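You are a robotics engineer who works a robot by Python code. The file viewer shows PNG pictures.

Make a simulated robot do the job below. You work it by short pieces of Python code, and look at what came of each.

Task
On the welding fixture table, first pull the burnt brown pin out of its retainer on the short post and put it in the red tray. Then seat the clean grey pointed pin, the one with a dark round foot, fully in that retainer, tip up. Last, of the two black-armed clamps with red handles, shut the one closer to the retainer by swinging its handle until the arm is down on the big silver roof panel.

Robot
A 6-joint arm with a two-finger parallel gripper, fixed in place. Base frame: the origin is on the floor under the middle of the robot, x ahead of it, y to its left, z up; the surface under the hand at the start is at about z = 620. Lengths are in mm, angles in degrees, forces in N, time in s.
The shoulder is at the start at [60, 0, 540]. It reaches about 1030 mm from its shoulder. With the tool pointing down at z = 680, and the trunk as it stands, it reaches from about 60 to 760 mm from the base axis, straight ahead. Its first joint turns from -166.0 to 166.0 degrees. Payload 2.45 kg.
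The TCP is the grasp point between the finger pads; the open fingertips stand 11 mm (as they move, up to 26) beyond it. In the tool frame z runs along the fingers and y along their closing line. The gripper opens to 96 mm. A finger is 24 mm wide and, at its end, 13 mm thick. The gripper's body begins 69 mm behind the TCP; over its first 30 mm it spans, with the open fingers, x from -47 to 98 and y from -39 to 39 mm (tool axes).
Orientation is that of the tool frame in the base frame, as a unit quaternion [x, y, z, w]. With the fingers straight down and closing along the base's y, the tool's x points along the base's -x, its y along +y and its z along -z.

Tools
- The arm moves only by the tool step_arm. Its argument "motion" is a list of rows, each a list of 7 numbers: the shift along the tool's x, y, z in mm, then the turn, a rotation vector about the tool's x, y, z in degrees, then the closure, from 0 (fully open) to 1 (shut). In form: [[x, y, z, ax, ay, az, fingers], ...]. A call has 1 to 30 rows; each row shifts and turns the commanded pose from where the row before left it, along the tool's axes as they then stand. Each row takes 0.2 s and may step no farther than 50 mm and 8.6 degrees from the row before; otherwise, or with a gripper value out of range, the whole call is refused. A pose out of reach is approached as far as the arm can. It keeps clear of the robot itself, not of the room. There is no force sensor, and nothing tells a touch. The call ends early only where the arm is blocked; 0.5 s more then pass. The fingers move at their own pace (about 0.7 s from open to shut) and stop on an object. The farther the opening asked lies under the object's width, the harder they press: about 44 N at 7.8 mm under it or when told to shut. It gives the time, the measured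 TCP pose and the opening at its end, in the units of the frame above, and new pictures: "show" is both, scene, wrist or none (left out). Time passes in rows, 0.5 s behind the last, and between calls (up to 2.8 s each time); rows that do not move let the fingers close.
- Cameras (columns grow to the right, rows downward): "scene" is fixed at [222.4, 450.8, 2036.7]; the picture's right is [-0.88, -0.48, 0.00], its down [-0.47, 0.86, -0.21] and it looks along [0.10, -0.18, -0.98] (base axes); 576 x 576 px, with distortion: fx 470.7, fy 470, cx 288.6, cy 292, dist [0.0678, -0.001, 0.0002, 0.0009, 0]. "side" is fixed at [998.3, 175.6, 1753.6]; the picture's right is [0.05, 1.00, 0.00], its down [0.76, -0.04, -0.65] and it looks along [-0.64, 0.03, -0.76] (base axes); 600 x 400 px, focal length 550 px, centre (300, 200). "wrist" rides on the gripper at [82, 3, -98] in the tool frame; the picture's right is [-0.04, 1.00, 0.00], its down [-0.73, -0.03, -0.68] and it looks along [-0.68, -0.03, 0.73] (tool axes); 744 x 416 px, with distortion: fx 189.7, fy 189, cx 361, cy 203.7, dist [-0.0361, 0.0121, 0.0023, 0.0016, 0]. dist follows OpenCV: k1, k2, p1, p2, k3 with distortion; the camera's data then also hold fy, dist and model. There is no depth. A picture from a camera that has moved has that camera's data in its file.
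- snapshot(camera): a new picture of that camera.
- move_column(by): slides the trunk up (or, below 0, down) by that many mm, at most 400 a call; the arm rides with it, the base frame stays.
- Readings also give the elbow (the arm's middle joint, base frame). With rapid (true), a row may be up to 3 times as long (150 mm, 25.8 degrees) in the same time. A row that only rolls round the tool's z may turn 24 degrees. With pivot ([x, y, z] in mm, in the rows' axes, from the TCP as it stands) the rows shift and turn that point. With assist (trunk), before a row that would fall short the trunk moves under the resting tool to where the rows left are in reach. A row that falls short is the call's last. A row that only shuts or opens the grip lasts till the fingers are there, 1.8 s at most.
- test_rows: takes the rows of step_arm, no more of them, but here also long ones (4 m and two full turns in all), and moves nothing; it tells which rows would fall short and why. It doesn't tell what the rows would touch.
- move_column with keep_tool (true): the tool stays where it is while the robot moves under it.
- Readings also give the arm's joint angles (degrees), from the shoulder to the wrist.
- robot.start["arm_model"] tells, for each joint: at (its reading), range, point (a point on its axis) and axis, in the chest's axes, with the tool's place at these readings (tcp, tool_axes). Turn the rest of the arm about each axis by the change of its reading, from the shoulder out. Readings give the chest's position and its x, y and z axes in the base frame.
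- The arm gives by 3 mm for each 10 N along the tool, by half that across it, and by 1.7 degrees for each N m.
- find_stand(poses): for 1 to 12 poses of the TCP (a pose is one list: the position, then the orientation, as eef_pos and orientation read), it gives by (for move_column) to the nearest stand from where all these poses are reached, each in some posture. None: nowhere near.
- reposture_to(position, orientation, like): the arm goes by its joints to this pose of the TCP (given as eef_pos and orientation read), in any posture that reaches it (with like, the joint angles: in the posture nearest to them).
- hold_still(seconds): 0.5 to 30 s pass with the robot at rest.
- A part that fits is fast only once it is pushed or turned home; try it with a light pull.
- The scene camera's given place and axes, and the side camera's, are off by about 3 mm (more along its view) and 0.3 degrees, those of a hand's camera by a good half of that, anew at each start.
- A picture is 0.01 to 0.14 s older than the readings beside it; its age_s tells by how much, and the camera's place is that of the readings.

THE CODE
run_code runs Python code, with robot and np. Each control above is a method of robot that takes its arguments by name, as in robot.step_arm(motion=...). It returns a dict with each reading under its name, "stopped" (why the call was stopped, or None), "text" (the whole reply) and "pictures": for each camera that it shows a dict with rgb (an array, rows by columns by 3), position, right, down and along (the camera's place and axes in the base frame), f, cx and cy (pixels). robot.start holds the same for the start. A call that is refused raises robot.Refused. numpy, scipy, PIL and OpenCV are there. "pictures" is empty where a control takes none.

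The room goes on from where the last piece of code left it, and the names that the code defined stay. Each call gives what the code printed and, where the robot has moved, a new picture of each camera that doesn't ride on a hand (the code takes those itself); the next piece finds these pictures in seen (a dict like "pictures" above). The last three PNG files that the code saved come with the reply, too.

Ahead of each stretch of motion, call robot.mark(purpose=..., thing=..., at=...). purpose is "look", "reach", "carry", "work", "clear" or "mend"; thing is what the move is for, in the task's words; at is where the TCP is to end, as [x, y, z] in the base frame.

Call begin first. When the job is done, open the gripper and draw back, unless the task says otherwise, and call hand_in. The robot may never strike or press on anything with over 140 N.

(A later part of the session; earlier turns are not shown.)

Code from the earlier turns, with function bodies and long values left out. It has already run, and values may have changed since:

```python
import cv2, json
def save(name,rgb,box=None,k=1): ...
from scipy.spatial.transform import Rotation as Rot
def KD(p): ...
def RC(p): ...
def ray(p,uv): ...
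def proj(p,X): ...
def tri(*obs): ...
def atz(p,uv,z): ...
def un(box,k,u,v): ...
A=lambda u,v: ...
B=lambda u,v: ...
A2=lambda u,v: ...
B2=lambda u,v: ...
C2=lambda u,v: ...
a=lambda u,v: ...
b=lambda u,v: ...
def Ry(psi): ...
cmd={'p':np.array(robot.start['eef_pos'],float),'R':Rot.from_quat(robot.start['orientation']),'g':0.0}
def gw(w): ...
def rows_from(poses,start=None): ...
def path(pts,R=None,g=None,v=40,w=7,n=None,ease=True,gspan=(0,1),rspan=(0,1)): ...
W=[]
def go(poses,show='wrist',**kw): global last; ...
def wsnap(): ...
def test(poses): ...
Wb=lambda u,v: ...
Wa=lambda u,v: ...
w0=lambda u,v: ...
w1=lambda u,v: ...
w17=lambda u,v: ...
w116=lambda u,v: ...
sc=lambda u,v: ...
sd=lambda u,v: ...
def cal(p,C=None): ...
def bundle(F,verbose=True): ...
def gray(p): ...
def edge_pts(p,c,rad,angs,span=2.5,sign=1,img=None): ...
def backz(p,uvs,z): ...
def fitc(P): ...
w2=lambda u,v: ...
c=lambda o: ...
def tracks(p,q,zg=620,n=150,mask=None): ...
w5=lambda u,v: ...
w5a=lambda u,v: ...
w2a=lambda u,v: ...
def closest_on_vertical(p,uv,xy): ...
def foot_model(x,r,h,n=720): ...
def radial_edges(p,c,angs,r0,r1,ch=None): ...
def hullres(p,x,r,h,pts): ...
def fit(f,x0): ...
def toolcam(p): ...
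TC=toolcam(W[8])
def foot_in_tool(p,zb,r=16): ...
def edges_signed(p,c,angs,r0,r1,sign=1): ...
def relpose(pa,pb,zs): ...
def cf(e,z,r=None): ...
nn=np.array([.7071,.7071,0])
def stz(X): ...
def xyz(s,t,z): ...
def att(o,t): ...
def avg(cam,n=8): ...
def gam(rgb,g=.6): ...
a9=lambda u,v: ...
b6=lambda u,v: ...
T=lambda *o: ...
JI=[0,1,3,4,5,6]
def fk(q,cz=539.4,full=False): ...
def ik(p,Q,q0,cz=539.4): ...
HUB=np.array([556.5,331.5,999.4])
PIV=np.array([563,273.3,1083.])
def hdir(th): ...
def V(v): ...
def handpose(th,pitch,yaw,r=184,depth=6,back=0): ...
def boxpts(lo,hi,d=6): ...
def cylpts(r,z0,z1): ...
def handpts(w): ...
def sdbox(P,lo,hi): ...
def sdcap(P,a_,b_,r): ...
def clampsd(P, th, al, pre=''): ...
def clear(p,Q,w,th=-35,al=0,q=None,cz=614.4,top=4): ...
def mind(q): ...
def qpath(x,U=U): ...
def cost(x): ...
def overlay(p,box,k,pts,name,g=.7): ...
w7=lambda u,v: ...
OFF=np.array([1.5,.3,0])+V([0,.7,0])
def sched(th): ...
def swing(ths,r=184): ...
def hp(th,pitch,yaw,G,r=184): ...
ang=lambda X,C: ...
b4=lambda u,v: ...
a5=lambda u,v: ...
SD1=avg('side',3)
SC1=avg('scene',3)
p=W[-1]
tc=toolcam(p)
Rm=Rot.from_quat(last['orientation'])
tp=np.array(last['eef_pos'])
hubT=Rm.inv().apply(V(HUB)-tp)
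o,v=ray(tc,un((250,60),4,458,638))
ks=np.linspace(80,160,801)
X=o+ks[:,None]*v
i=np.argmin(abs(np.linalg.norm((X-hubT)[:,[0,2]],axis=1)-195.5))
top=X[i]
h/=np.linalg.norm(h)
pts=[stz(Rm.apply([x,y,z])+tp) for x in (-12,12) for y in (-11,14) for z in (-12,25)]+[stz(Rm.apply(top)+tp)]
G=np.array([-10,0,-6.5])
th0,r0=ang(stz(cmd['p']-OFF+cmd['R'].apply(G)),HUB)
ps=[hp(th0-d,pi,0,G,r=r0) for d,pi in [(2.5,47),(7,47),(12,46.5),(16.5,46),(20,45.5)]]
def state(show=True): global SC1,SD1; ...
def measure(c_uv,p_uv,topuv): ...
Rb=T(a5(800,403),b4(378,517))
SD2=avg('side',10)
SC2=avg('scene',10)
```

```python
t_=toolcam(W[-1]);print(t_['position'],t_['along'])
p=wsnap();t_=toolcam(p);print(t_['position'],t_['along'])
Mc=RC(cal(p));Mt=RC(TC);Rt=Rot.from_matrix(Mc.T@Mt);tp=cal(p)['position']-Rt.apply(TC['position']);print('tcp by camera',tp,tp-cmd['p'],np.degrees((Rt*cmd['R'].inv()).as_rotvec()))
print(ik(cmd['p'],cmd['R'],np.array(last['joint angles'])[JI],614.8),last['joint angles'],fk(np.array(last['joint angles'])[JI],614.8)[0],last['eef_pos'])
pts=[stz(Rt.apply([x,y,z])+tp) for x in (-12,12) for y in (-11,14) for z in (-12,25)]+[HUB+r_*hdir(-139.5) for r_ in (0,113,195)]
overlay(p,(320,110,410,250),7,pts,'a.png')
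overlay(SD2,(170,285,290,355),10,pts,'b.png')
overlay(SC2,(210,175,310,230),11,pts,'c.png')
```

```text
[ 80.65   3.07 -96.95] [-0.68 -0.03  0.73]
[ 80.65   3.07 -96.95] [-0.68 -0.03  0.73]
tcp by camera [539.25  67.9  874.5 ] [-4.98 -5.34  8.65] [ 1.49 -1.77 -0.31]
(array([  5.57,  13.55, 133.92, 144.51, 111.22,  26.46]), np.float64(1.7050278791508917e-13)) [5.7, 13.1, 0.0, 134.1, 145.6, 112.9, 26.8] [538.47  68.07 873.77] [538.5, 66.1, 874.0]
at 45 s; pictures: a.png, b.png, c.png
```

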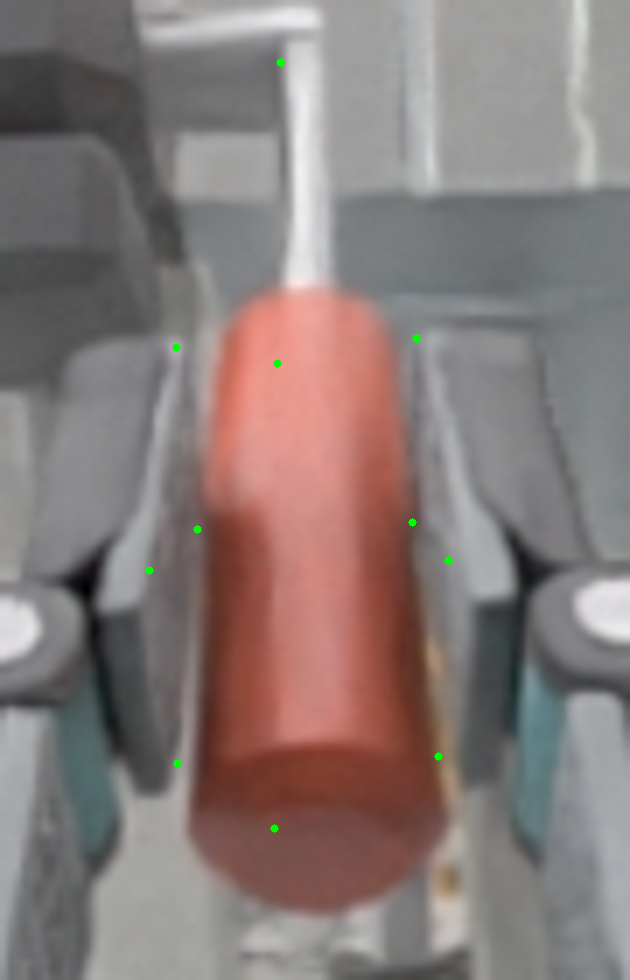

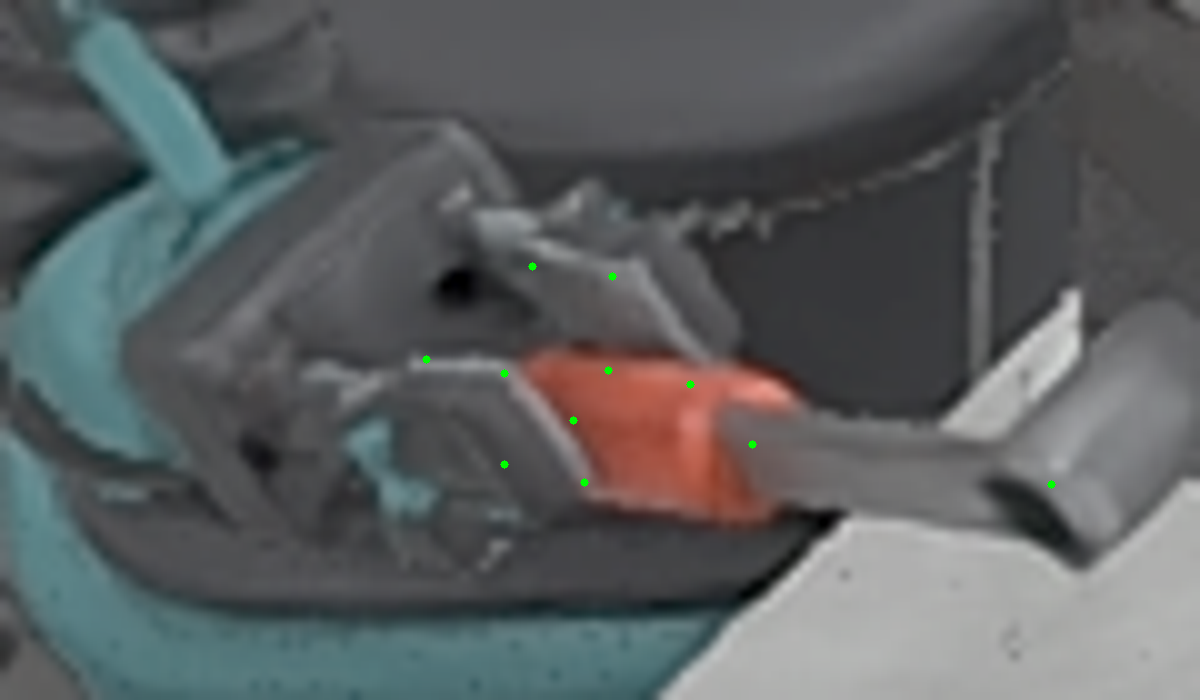

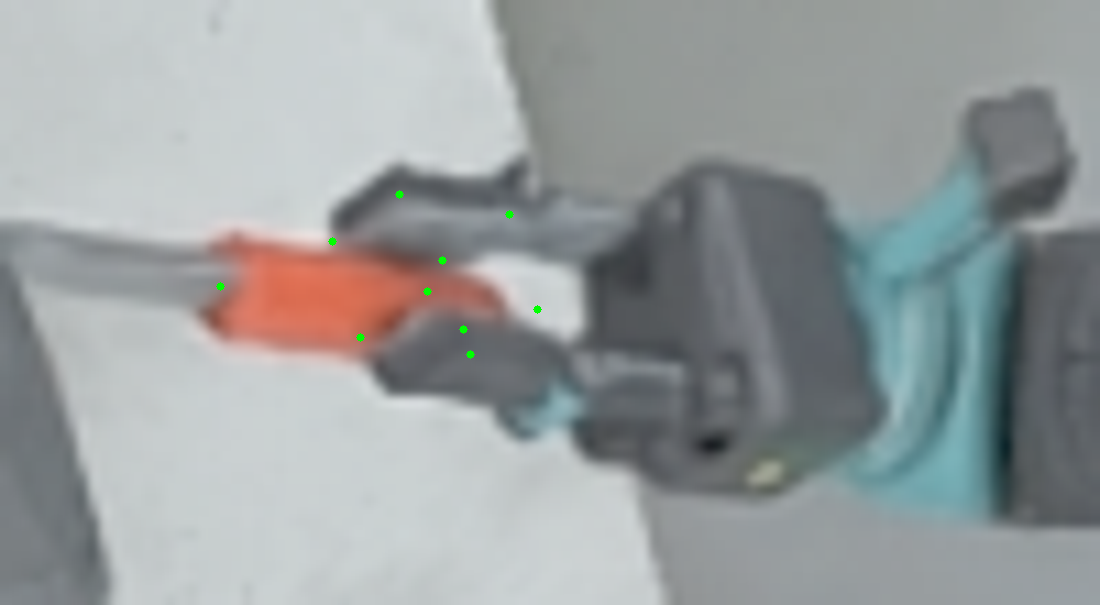

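```python
for u in (780,830,560):
    o,v=ray(cal(W[-1]),un((0,0),2,u,274 if u>600 else 282));print('panel edge',stz(o+v*(741-o@nn)/(v@nn)))
G=np.array([-15,0,15.]);th0,r0=ang(stz(cmd['p']-OFF+cmd['R'].apply(G)),HUB);print(th0,r0)
ps=[hp(th0-d,pi,0,G,r=r0) for d,pi in [(1.5,45.3),(4,44.8),(6.5,44.3),(9,43.8)]]
test(ps);print(ik(ps[-1][0],ps[-1][1],np.array(last['joint angles'])[JI],614.8))
robot.mark(purpose='work',thing='swing the red handle to shut the clamp',at=[round(float(v),1) for v in ps[-1][0]])
r=go(ps);state()
```

```text
panel edge [ 741.    399.42 1053.83]
panel edge [ 741.    459.09 1051.98]
panel edge [ 741.    131.47 1054.62]
-143.15284408010686 166.65577714295657
every row is in reach
(array([  3.57,  15.78, 132.44, 144.93, 109.68,  24.81]), np.float64(6.189751048148756e-13))
t 46.0 pos [546.2, 75.2, 865.0] err [-13.66 -13.66  12.51] rot err [ 2.13 -2.62 -0.43] w 24.1 stopped None q [4.1, 15.2, 0.0, 133.1, 146.0, 112.8, 25.0] chest [-1.5, -0.6, 615.3]
at 46 s; pictures: scene, side, a.png, b.png, c.png
```

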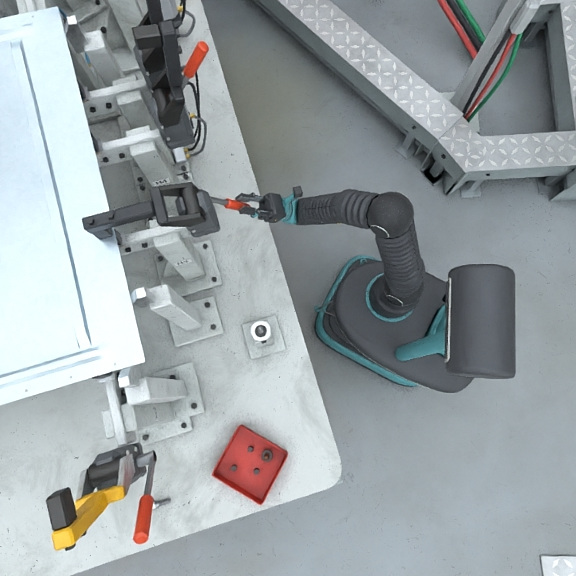

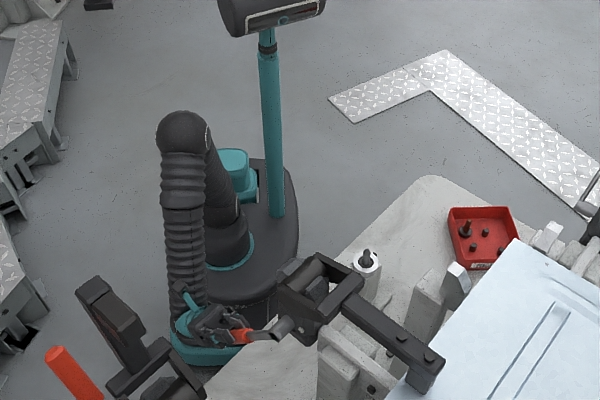

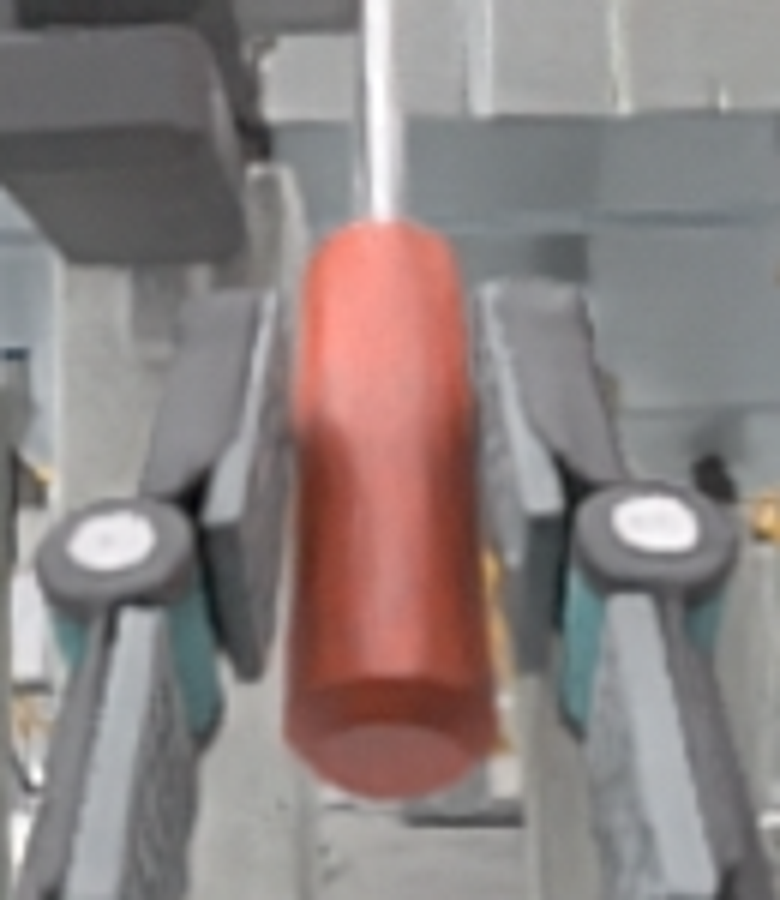

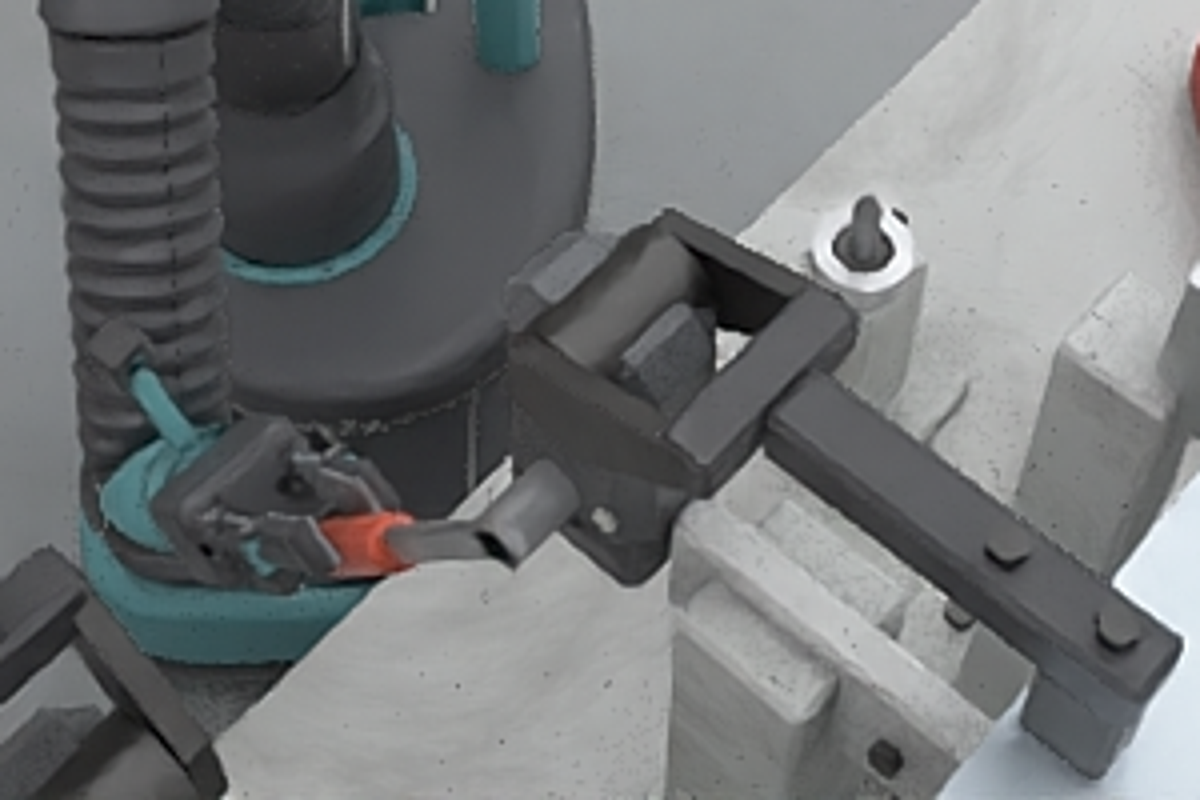

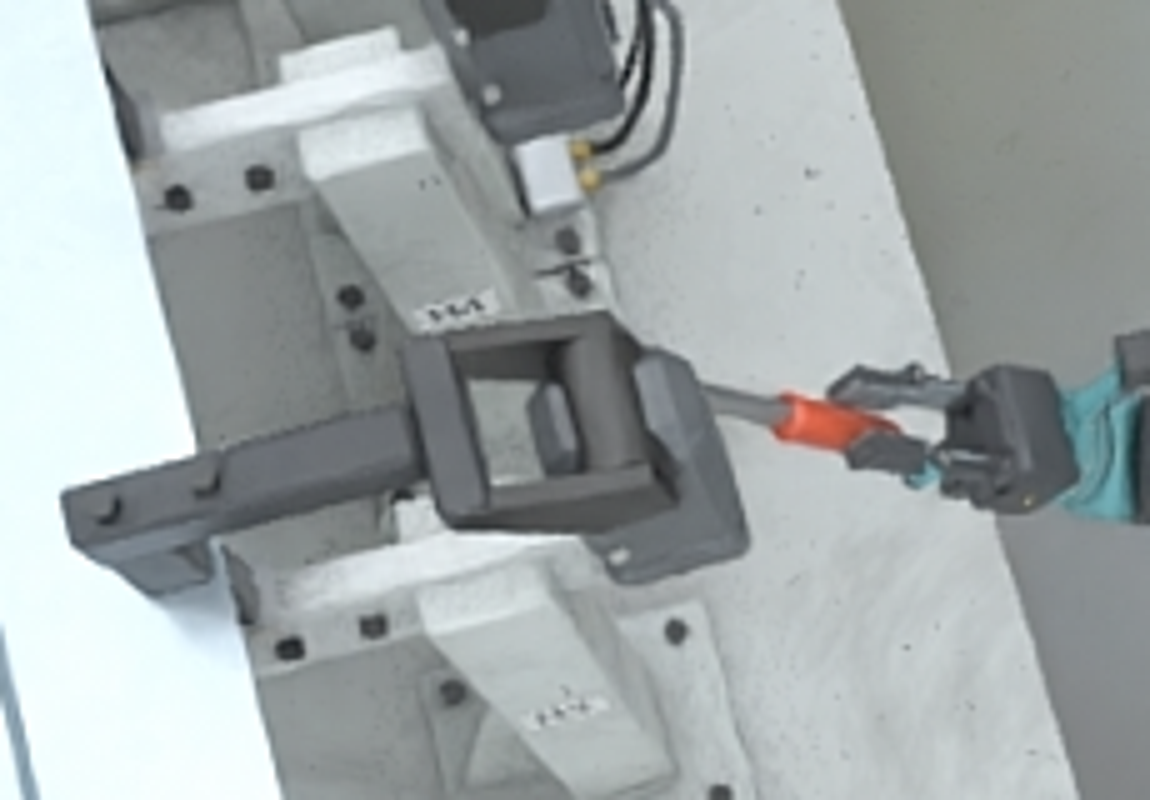

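```python
SD3=avg('side',10);SC3=avg('scene',10)
def shift(A_,B_,box):
    a_=gray(A_)[box[1]:box[3],box[0]:box[2]].astype(np.float32);b_=gray(B_)[box[1]:box[3],box[0]:box[2]].astype(np.float32)
    M=np.eye(2,3,dtype=np.float32);cc,M=cv2.findTransformECC(a_,b_,M,cv2.MOTION_TRANSLATION,(3,100,1e-6),None,1);return M[:,2],round(cc,4)
print('arm end shift px',shift(SD2,SD3,(415,352,452,398)),shift(SC2,SC3,(78,212,106,244)))
def redmask(p,box):
    r_=p['rgb'].astype(float);m=(r_[...,0]-r_[...,2]>60)&(r_[...,0]>1.5*r_[...,1]);o=np.zeros_like(m);o[box[1]:box[3],box[0]:box[2]]=m[box[1]:box[3],box[0]:box[2]];return o
measure((1137,700),(1098,778),un((300,110),6,390,760))
Rb=T(a5(783,414),b4(392,541));print('red bottom',Rb,ang(Rb[0],HUB))
pts=[HUB+r_*hdir(t) for r_ in (60,113) for t in (-140,-145,-150,-155)]
overlay(SD3,(200,295,290,360),12,pts,'a.png')
overlay(SC3,(205,180,275,225),14,pts,'b.png')
save('c.png',gam(W[-1]['rgb'],.8),None,2)
```

```text
arm end shift px (array([-0.01,  0.02], dtype=float32), 0.9999) (array([0.06, 0.01], dtype=float32), 0.9996)
arm corner [ 778.51  287.   1129.83] (np.float64(77.74131449676933), np.float64(220.5338442158007)) pad corner [ 777.95  287.   1066.85] (np.float64(94.29803319810918), np.float64(215.55626069864346))
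top [-31.53   1.42 -13.8 ] beta -10.932218142791914 theta (np.float64(-148.07644760435008), np.float64(195.51882231965047))
red bottom (array([491.82, 333.07, 905.55]), [0.9, 0.9]) (np.float64(-145.4260524170291), np.float64(113.98048607188736))
at 46 s; pictures: a.png, b.png, c.png
```

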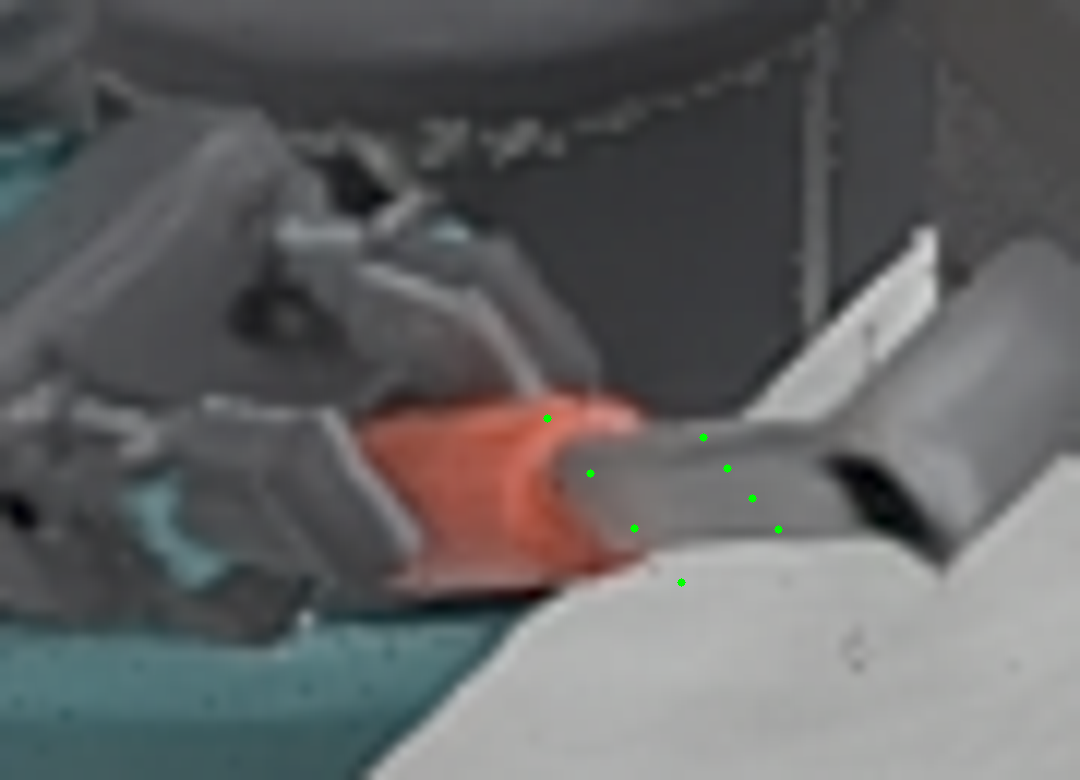

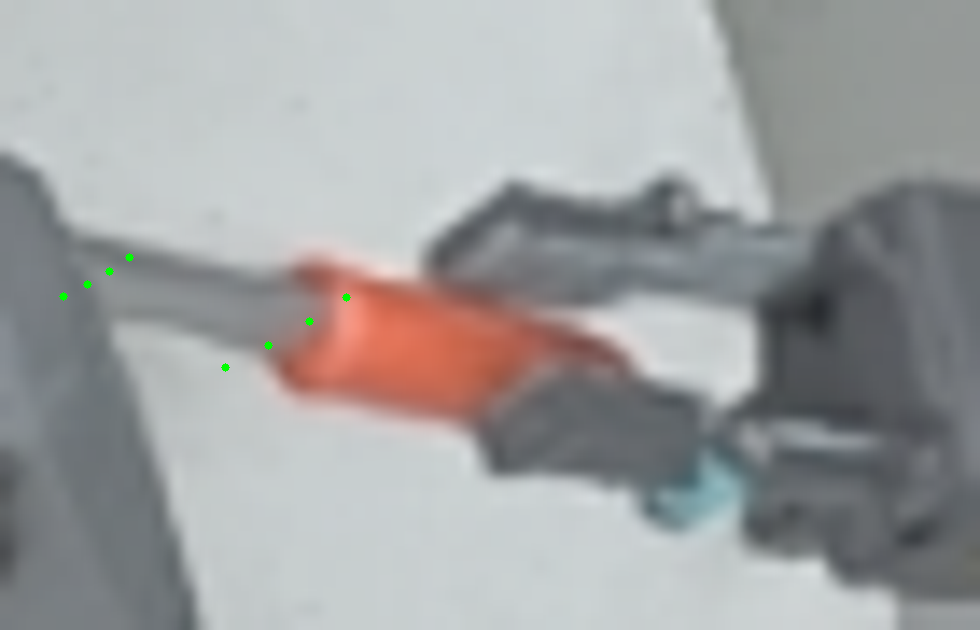

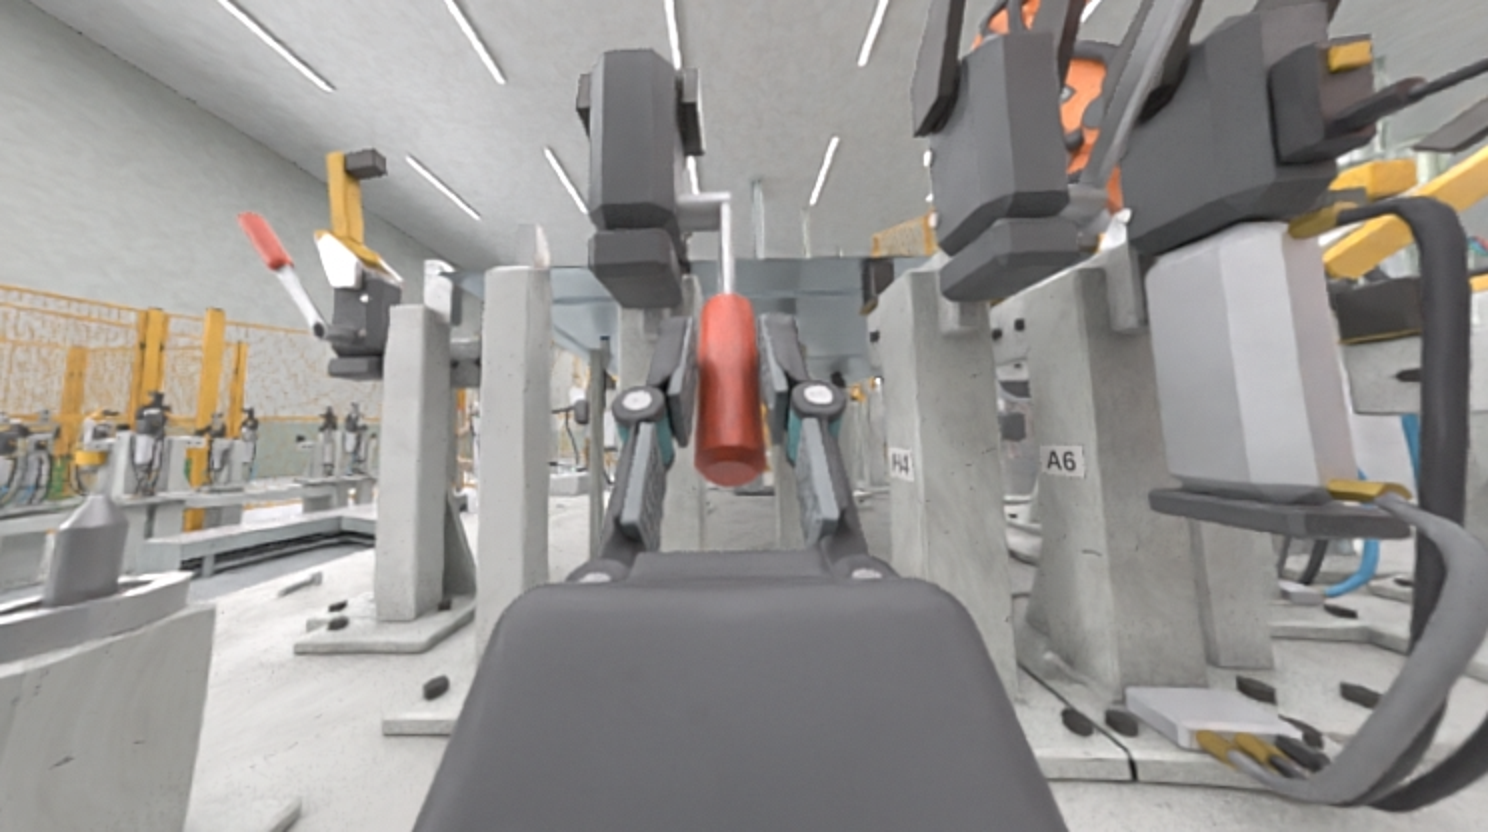

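```python
G=np.array([-12,0,22.]);th0,r0=ang(stz(cmd['p']-OFF+cmd['R'].apply(G)),HUB);print(th0,r0)
ps=[hp(th0-d,pi,0,G,r=r0) for d,pi in [(1.5,43.5),(3.2,43.2),(4.5,43)]]
robot.mark(purpose='work',thing='swing the red handle to its end stop',at=[round(float(v),1) for v in ps[-1][0]])
r=go(ps);state()
SD4=avg('side',8);SC4=avg('scene',8)
print('arm end shift px',shift(SD3,SD4,(415,352,452,398)))
pts=[HUB+r_*hdir(t) for r_ in (60,113) for t in (-140,-145,-150,-155)]
overlay(SD4,(200,295,290,360),12,pts,'b.png')
overlay(SC4,(205,180,275,225),14,pts,'c.png')
```

```text
-151.91817895444726 159.07286383214046
t 47.1 pos [553.9, 83.0, 859.1] err [-13.84 -13.74  11.72] rot err [ 2.72 -2.28 -0.74] w 24.9 stopped stopped in row 3: the arm was blocked; the commanded pose is now the measured one q [3.6, 15.6, 0.0, 133.0, 146.8, 112.1, 24.8] chest [-1.1, -0.2, 614.4]
arm end shift px (array([-0.  , -0.01], dtype=float32), 1.0)
at 47 s; pictures: scene, side, a.png, b.png, c.png
```

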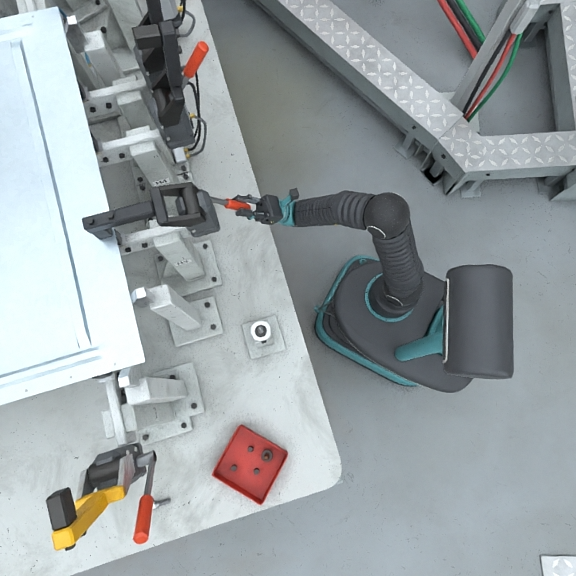

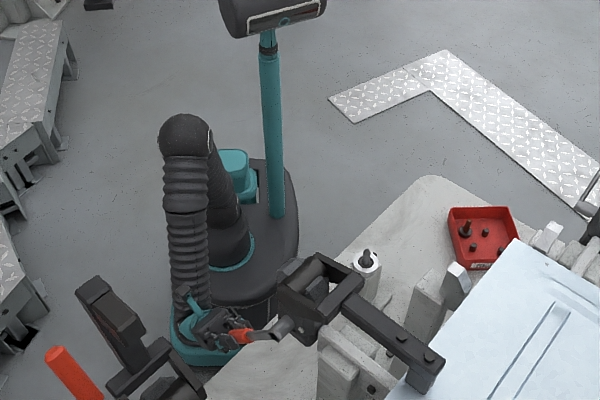

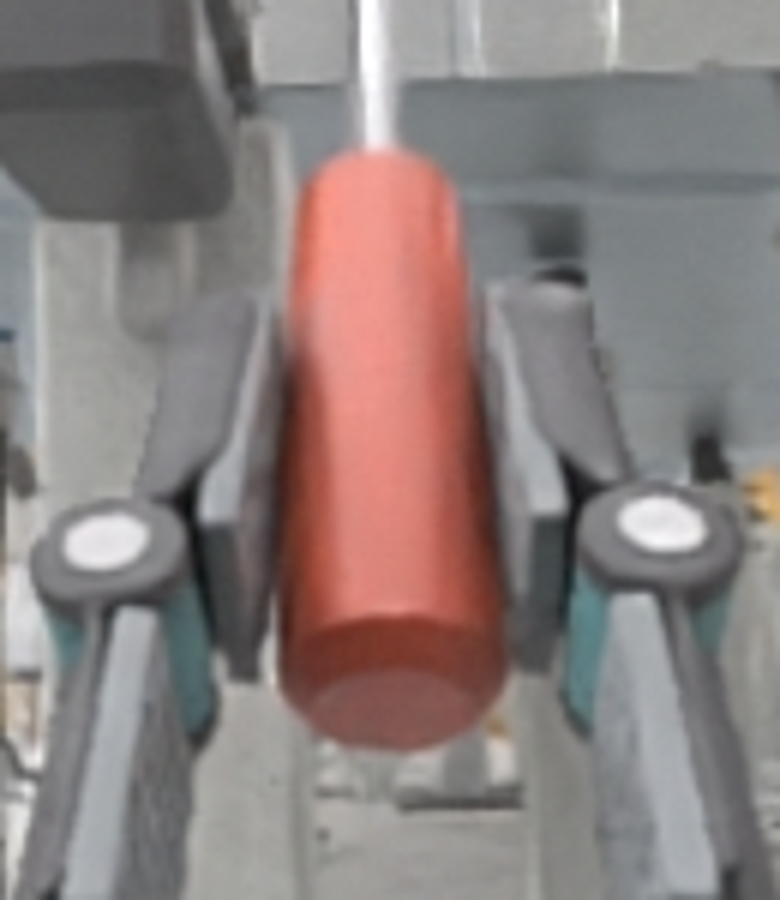

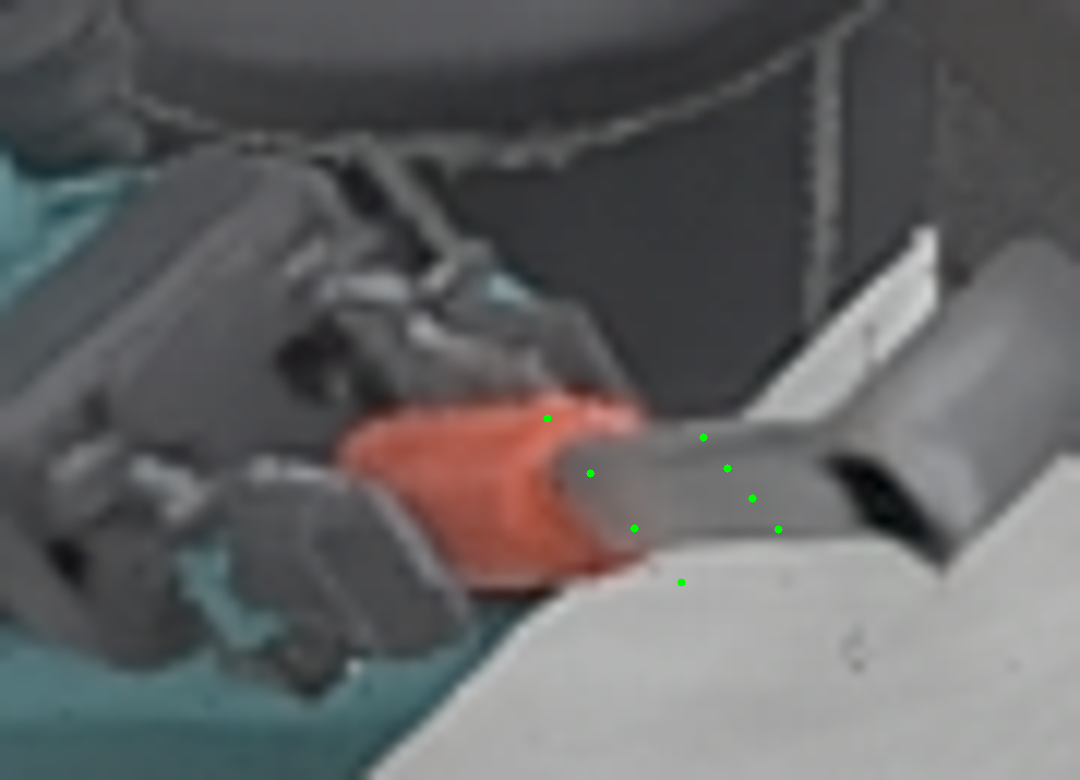

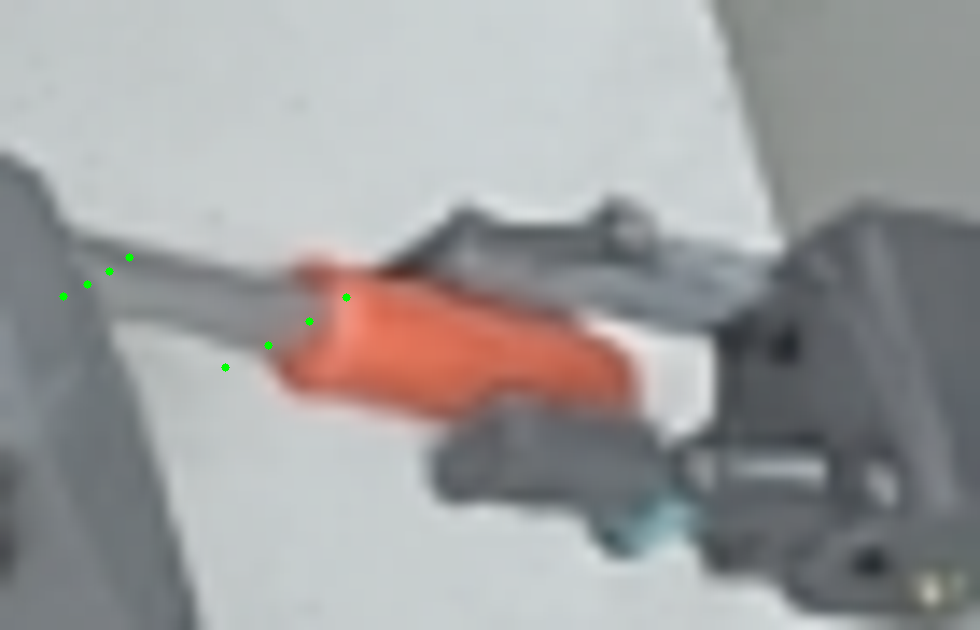

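```python
cmd['p']=np.array(last['eef_pos']);cmd['R']=Rot.from_quat(last['orientation'])
s0=stz(cmd['p']);print(s0)
Qe=hp(-140,28,0,np.zeros(3))[1]
first=[(cmd['p'].copy(),cmd['R'],gw(56))]
cmd['g']=gw(56)
ps=first+path([V([s0[0]-45,s0[1],s0[2]+2]),V([335,s0[1],905])],Qe,0.0,v=26,gspan=(.45,1),rspan=(.1,1))
q=np.array(last['joint angles'])[JI]
for p_,Q_,g_ in ps:
    q,e=ik(p_,Q_,q,614.4);print(stz(p_),np.round(q),round(e,1),clear(p_,Q_,96*(1-g_),-146,96,q,top=2))
tt=robot.test_rows(motion=rows_from(ps))['text'];print(tt)
if 'every row is in reach' in tt:
    robot.mark(purpose='clear',thing='red handle of the shut clamp',at=[round(float(v),1) for v in ps[-1][0]])
    r=go(ps);p=wsnap();save('a.png',gam(p['rgb'],.8),None,2)
    SD5=avg('side',8);SC5=avg('scene',8)
    print('arm end shift px',shift(SD3,SD5,(415,352,452,398)))
    overlay(SD5,(200,295,290,360),12,pts,'b.png')
    save('c.png',SD5['rgb'],(270,180,560,400),4)
```

```text
[450.35 332.97 859.1 ]
[450.35 332.97 859.1 ] [  3.  16. 133. 147. 112.  25.] 0.0 [(14.8, 'link', 'handle'), (38.4, 'tip', 'rod')]
[441.51 332.97 858.77] [  4.  15. 134. 146. 113.  25.] 0.0 [(15.0, 'link', 'handle'), (43.6, 'tip', 'rod')]
[422.55 332.97 858.84] [  7.  13. 136. 143. 111.  26.] 0.0 [(24.3, 'link', 'handle'), (55.9, 'tip', 'rod')]
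[397.72 332.97 863.23] [ 12.   8. 138. 138. 108.  29.] 0.0 [(45.3, 'link', 'handle'), (73.6, 'tip', 'rod')]
[374.95 332.97 874.08] [ 17.   4. 140. 133. 104.  33.] 0.0 [(70.3, 'link', 'handle'), (92.1, 'tip', 'rod')]
[354.38 332.97 888.76] [ 22.  -1. 140. 128. 100.  38.] 0.0 [(95.6, 'link', 'handle'), (111.0, 'tip', 'rod')]
[340.75 332.97 900.06] [ 25.  -5. 139. 124.  97.  43.] 0.0 [(113.4, 'link', 'handle'), (124.7, 'tip', 'rod')]
[334.99 332.97 905.  ] [ 27.  -6. 139. 123.  97.  44.] 0.0 [(121.1, 'link', 'handle'), (130.8, 'tip', 'rod')]
every row is in reach
t 49.6 pos [472.6, 2.3, 904.2] err [ 0.28  0.87 -0.8 ] rot err [-0.25  0.57 -0.29] w 96.0 stopped None q [26.6, -6.3, 0.0, 138.9, 122.4, 95.7, 44.6] chest [-1.4, 0.0, 614.8]
arm end shift px (array([ 0.  , -0.01], dtype=float32), 1.0)
at 50 s; pictures: scene, side, a.png, b.png, c.png
```

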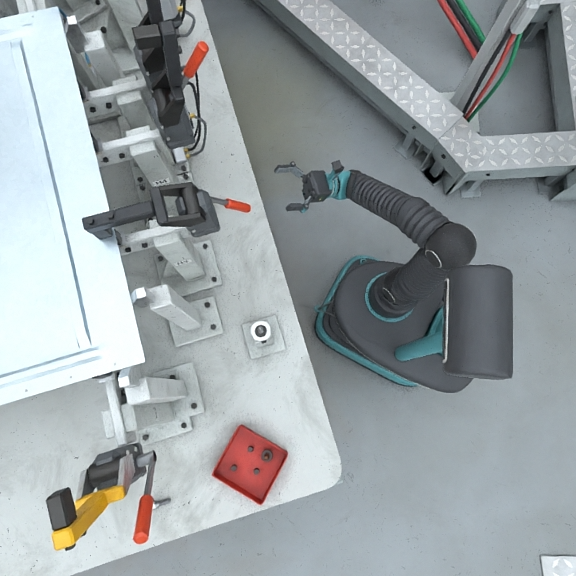

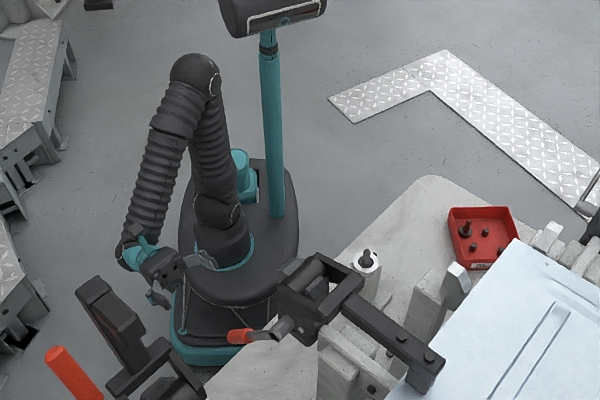

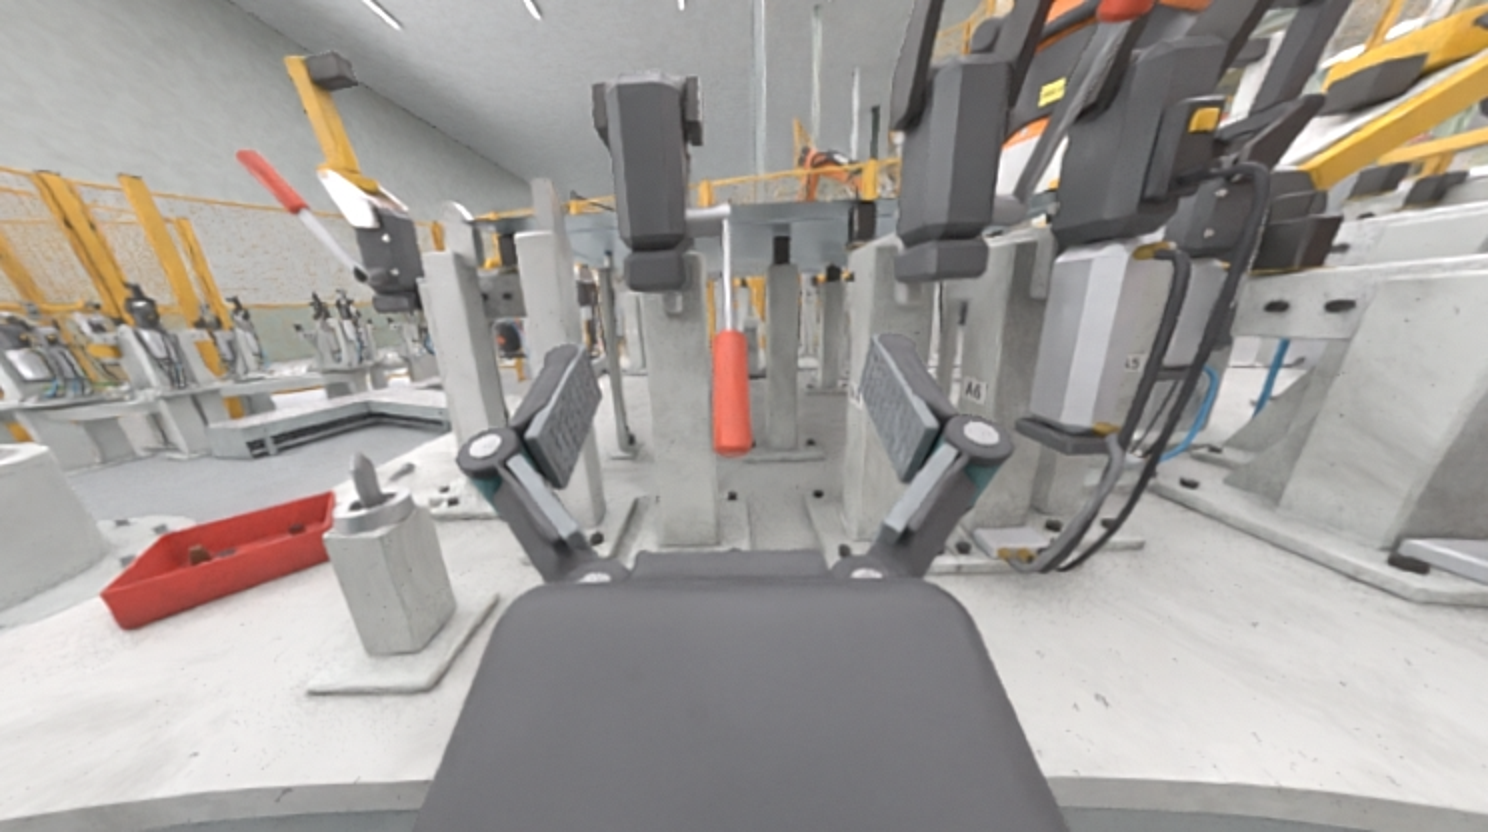

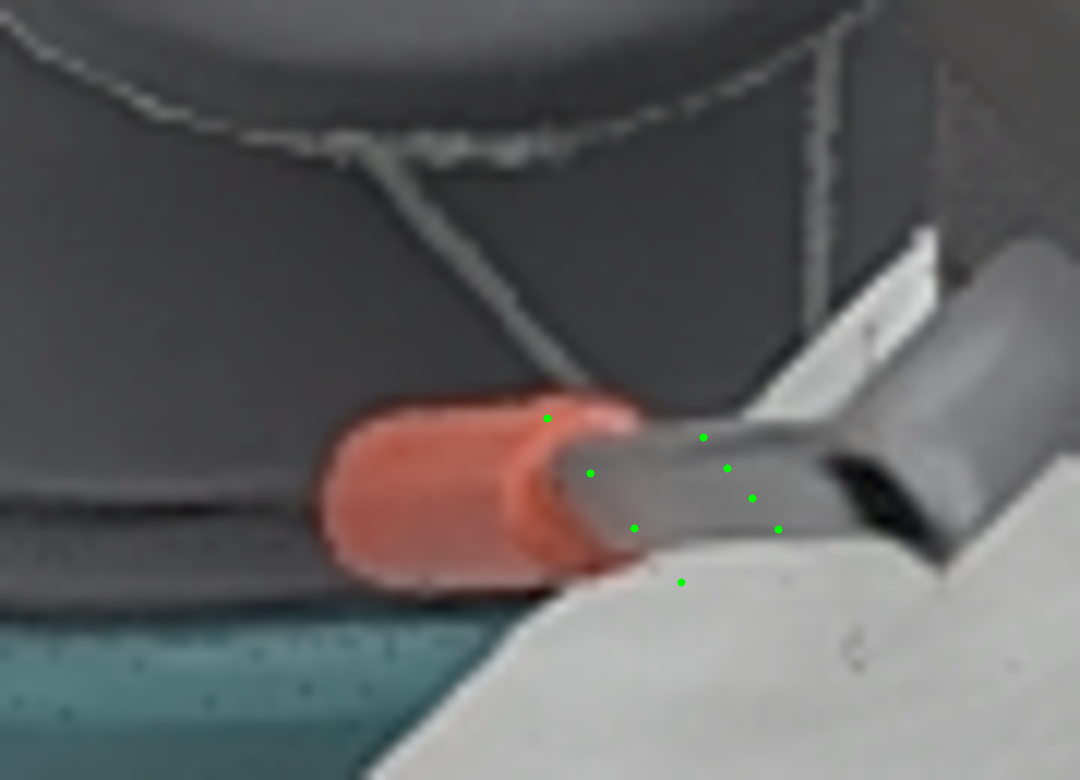

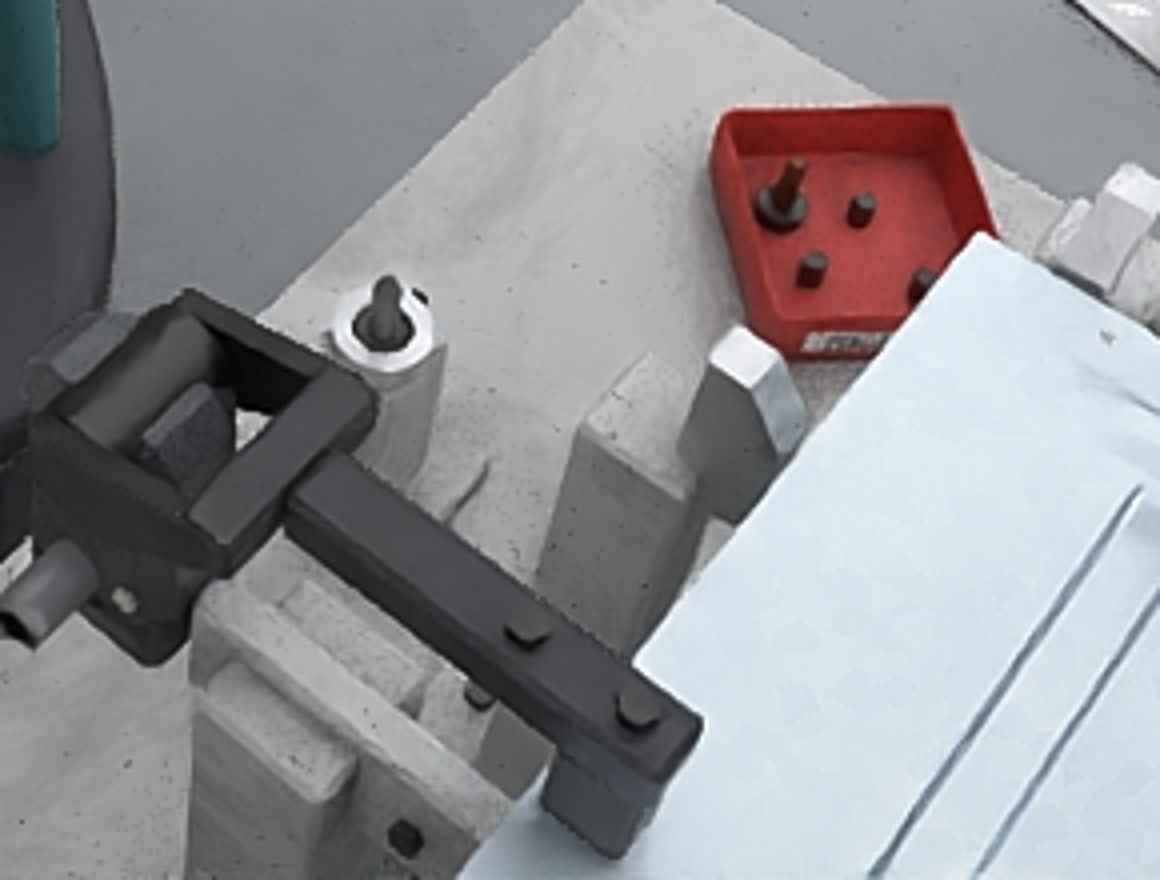

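Request:
hand_in()

```text
Handed in.
```

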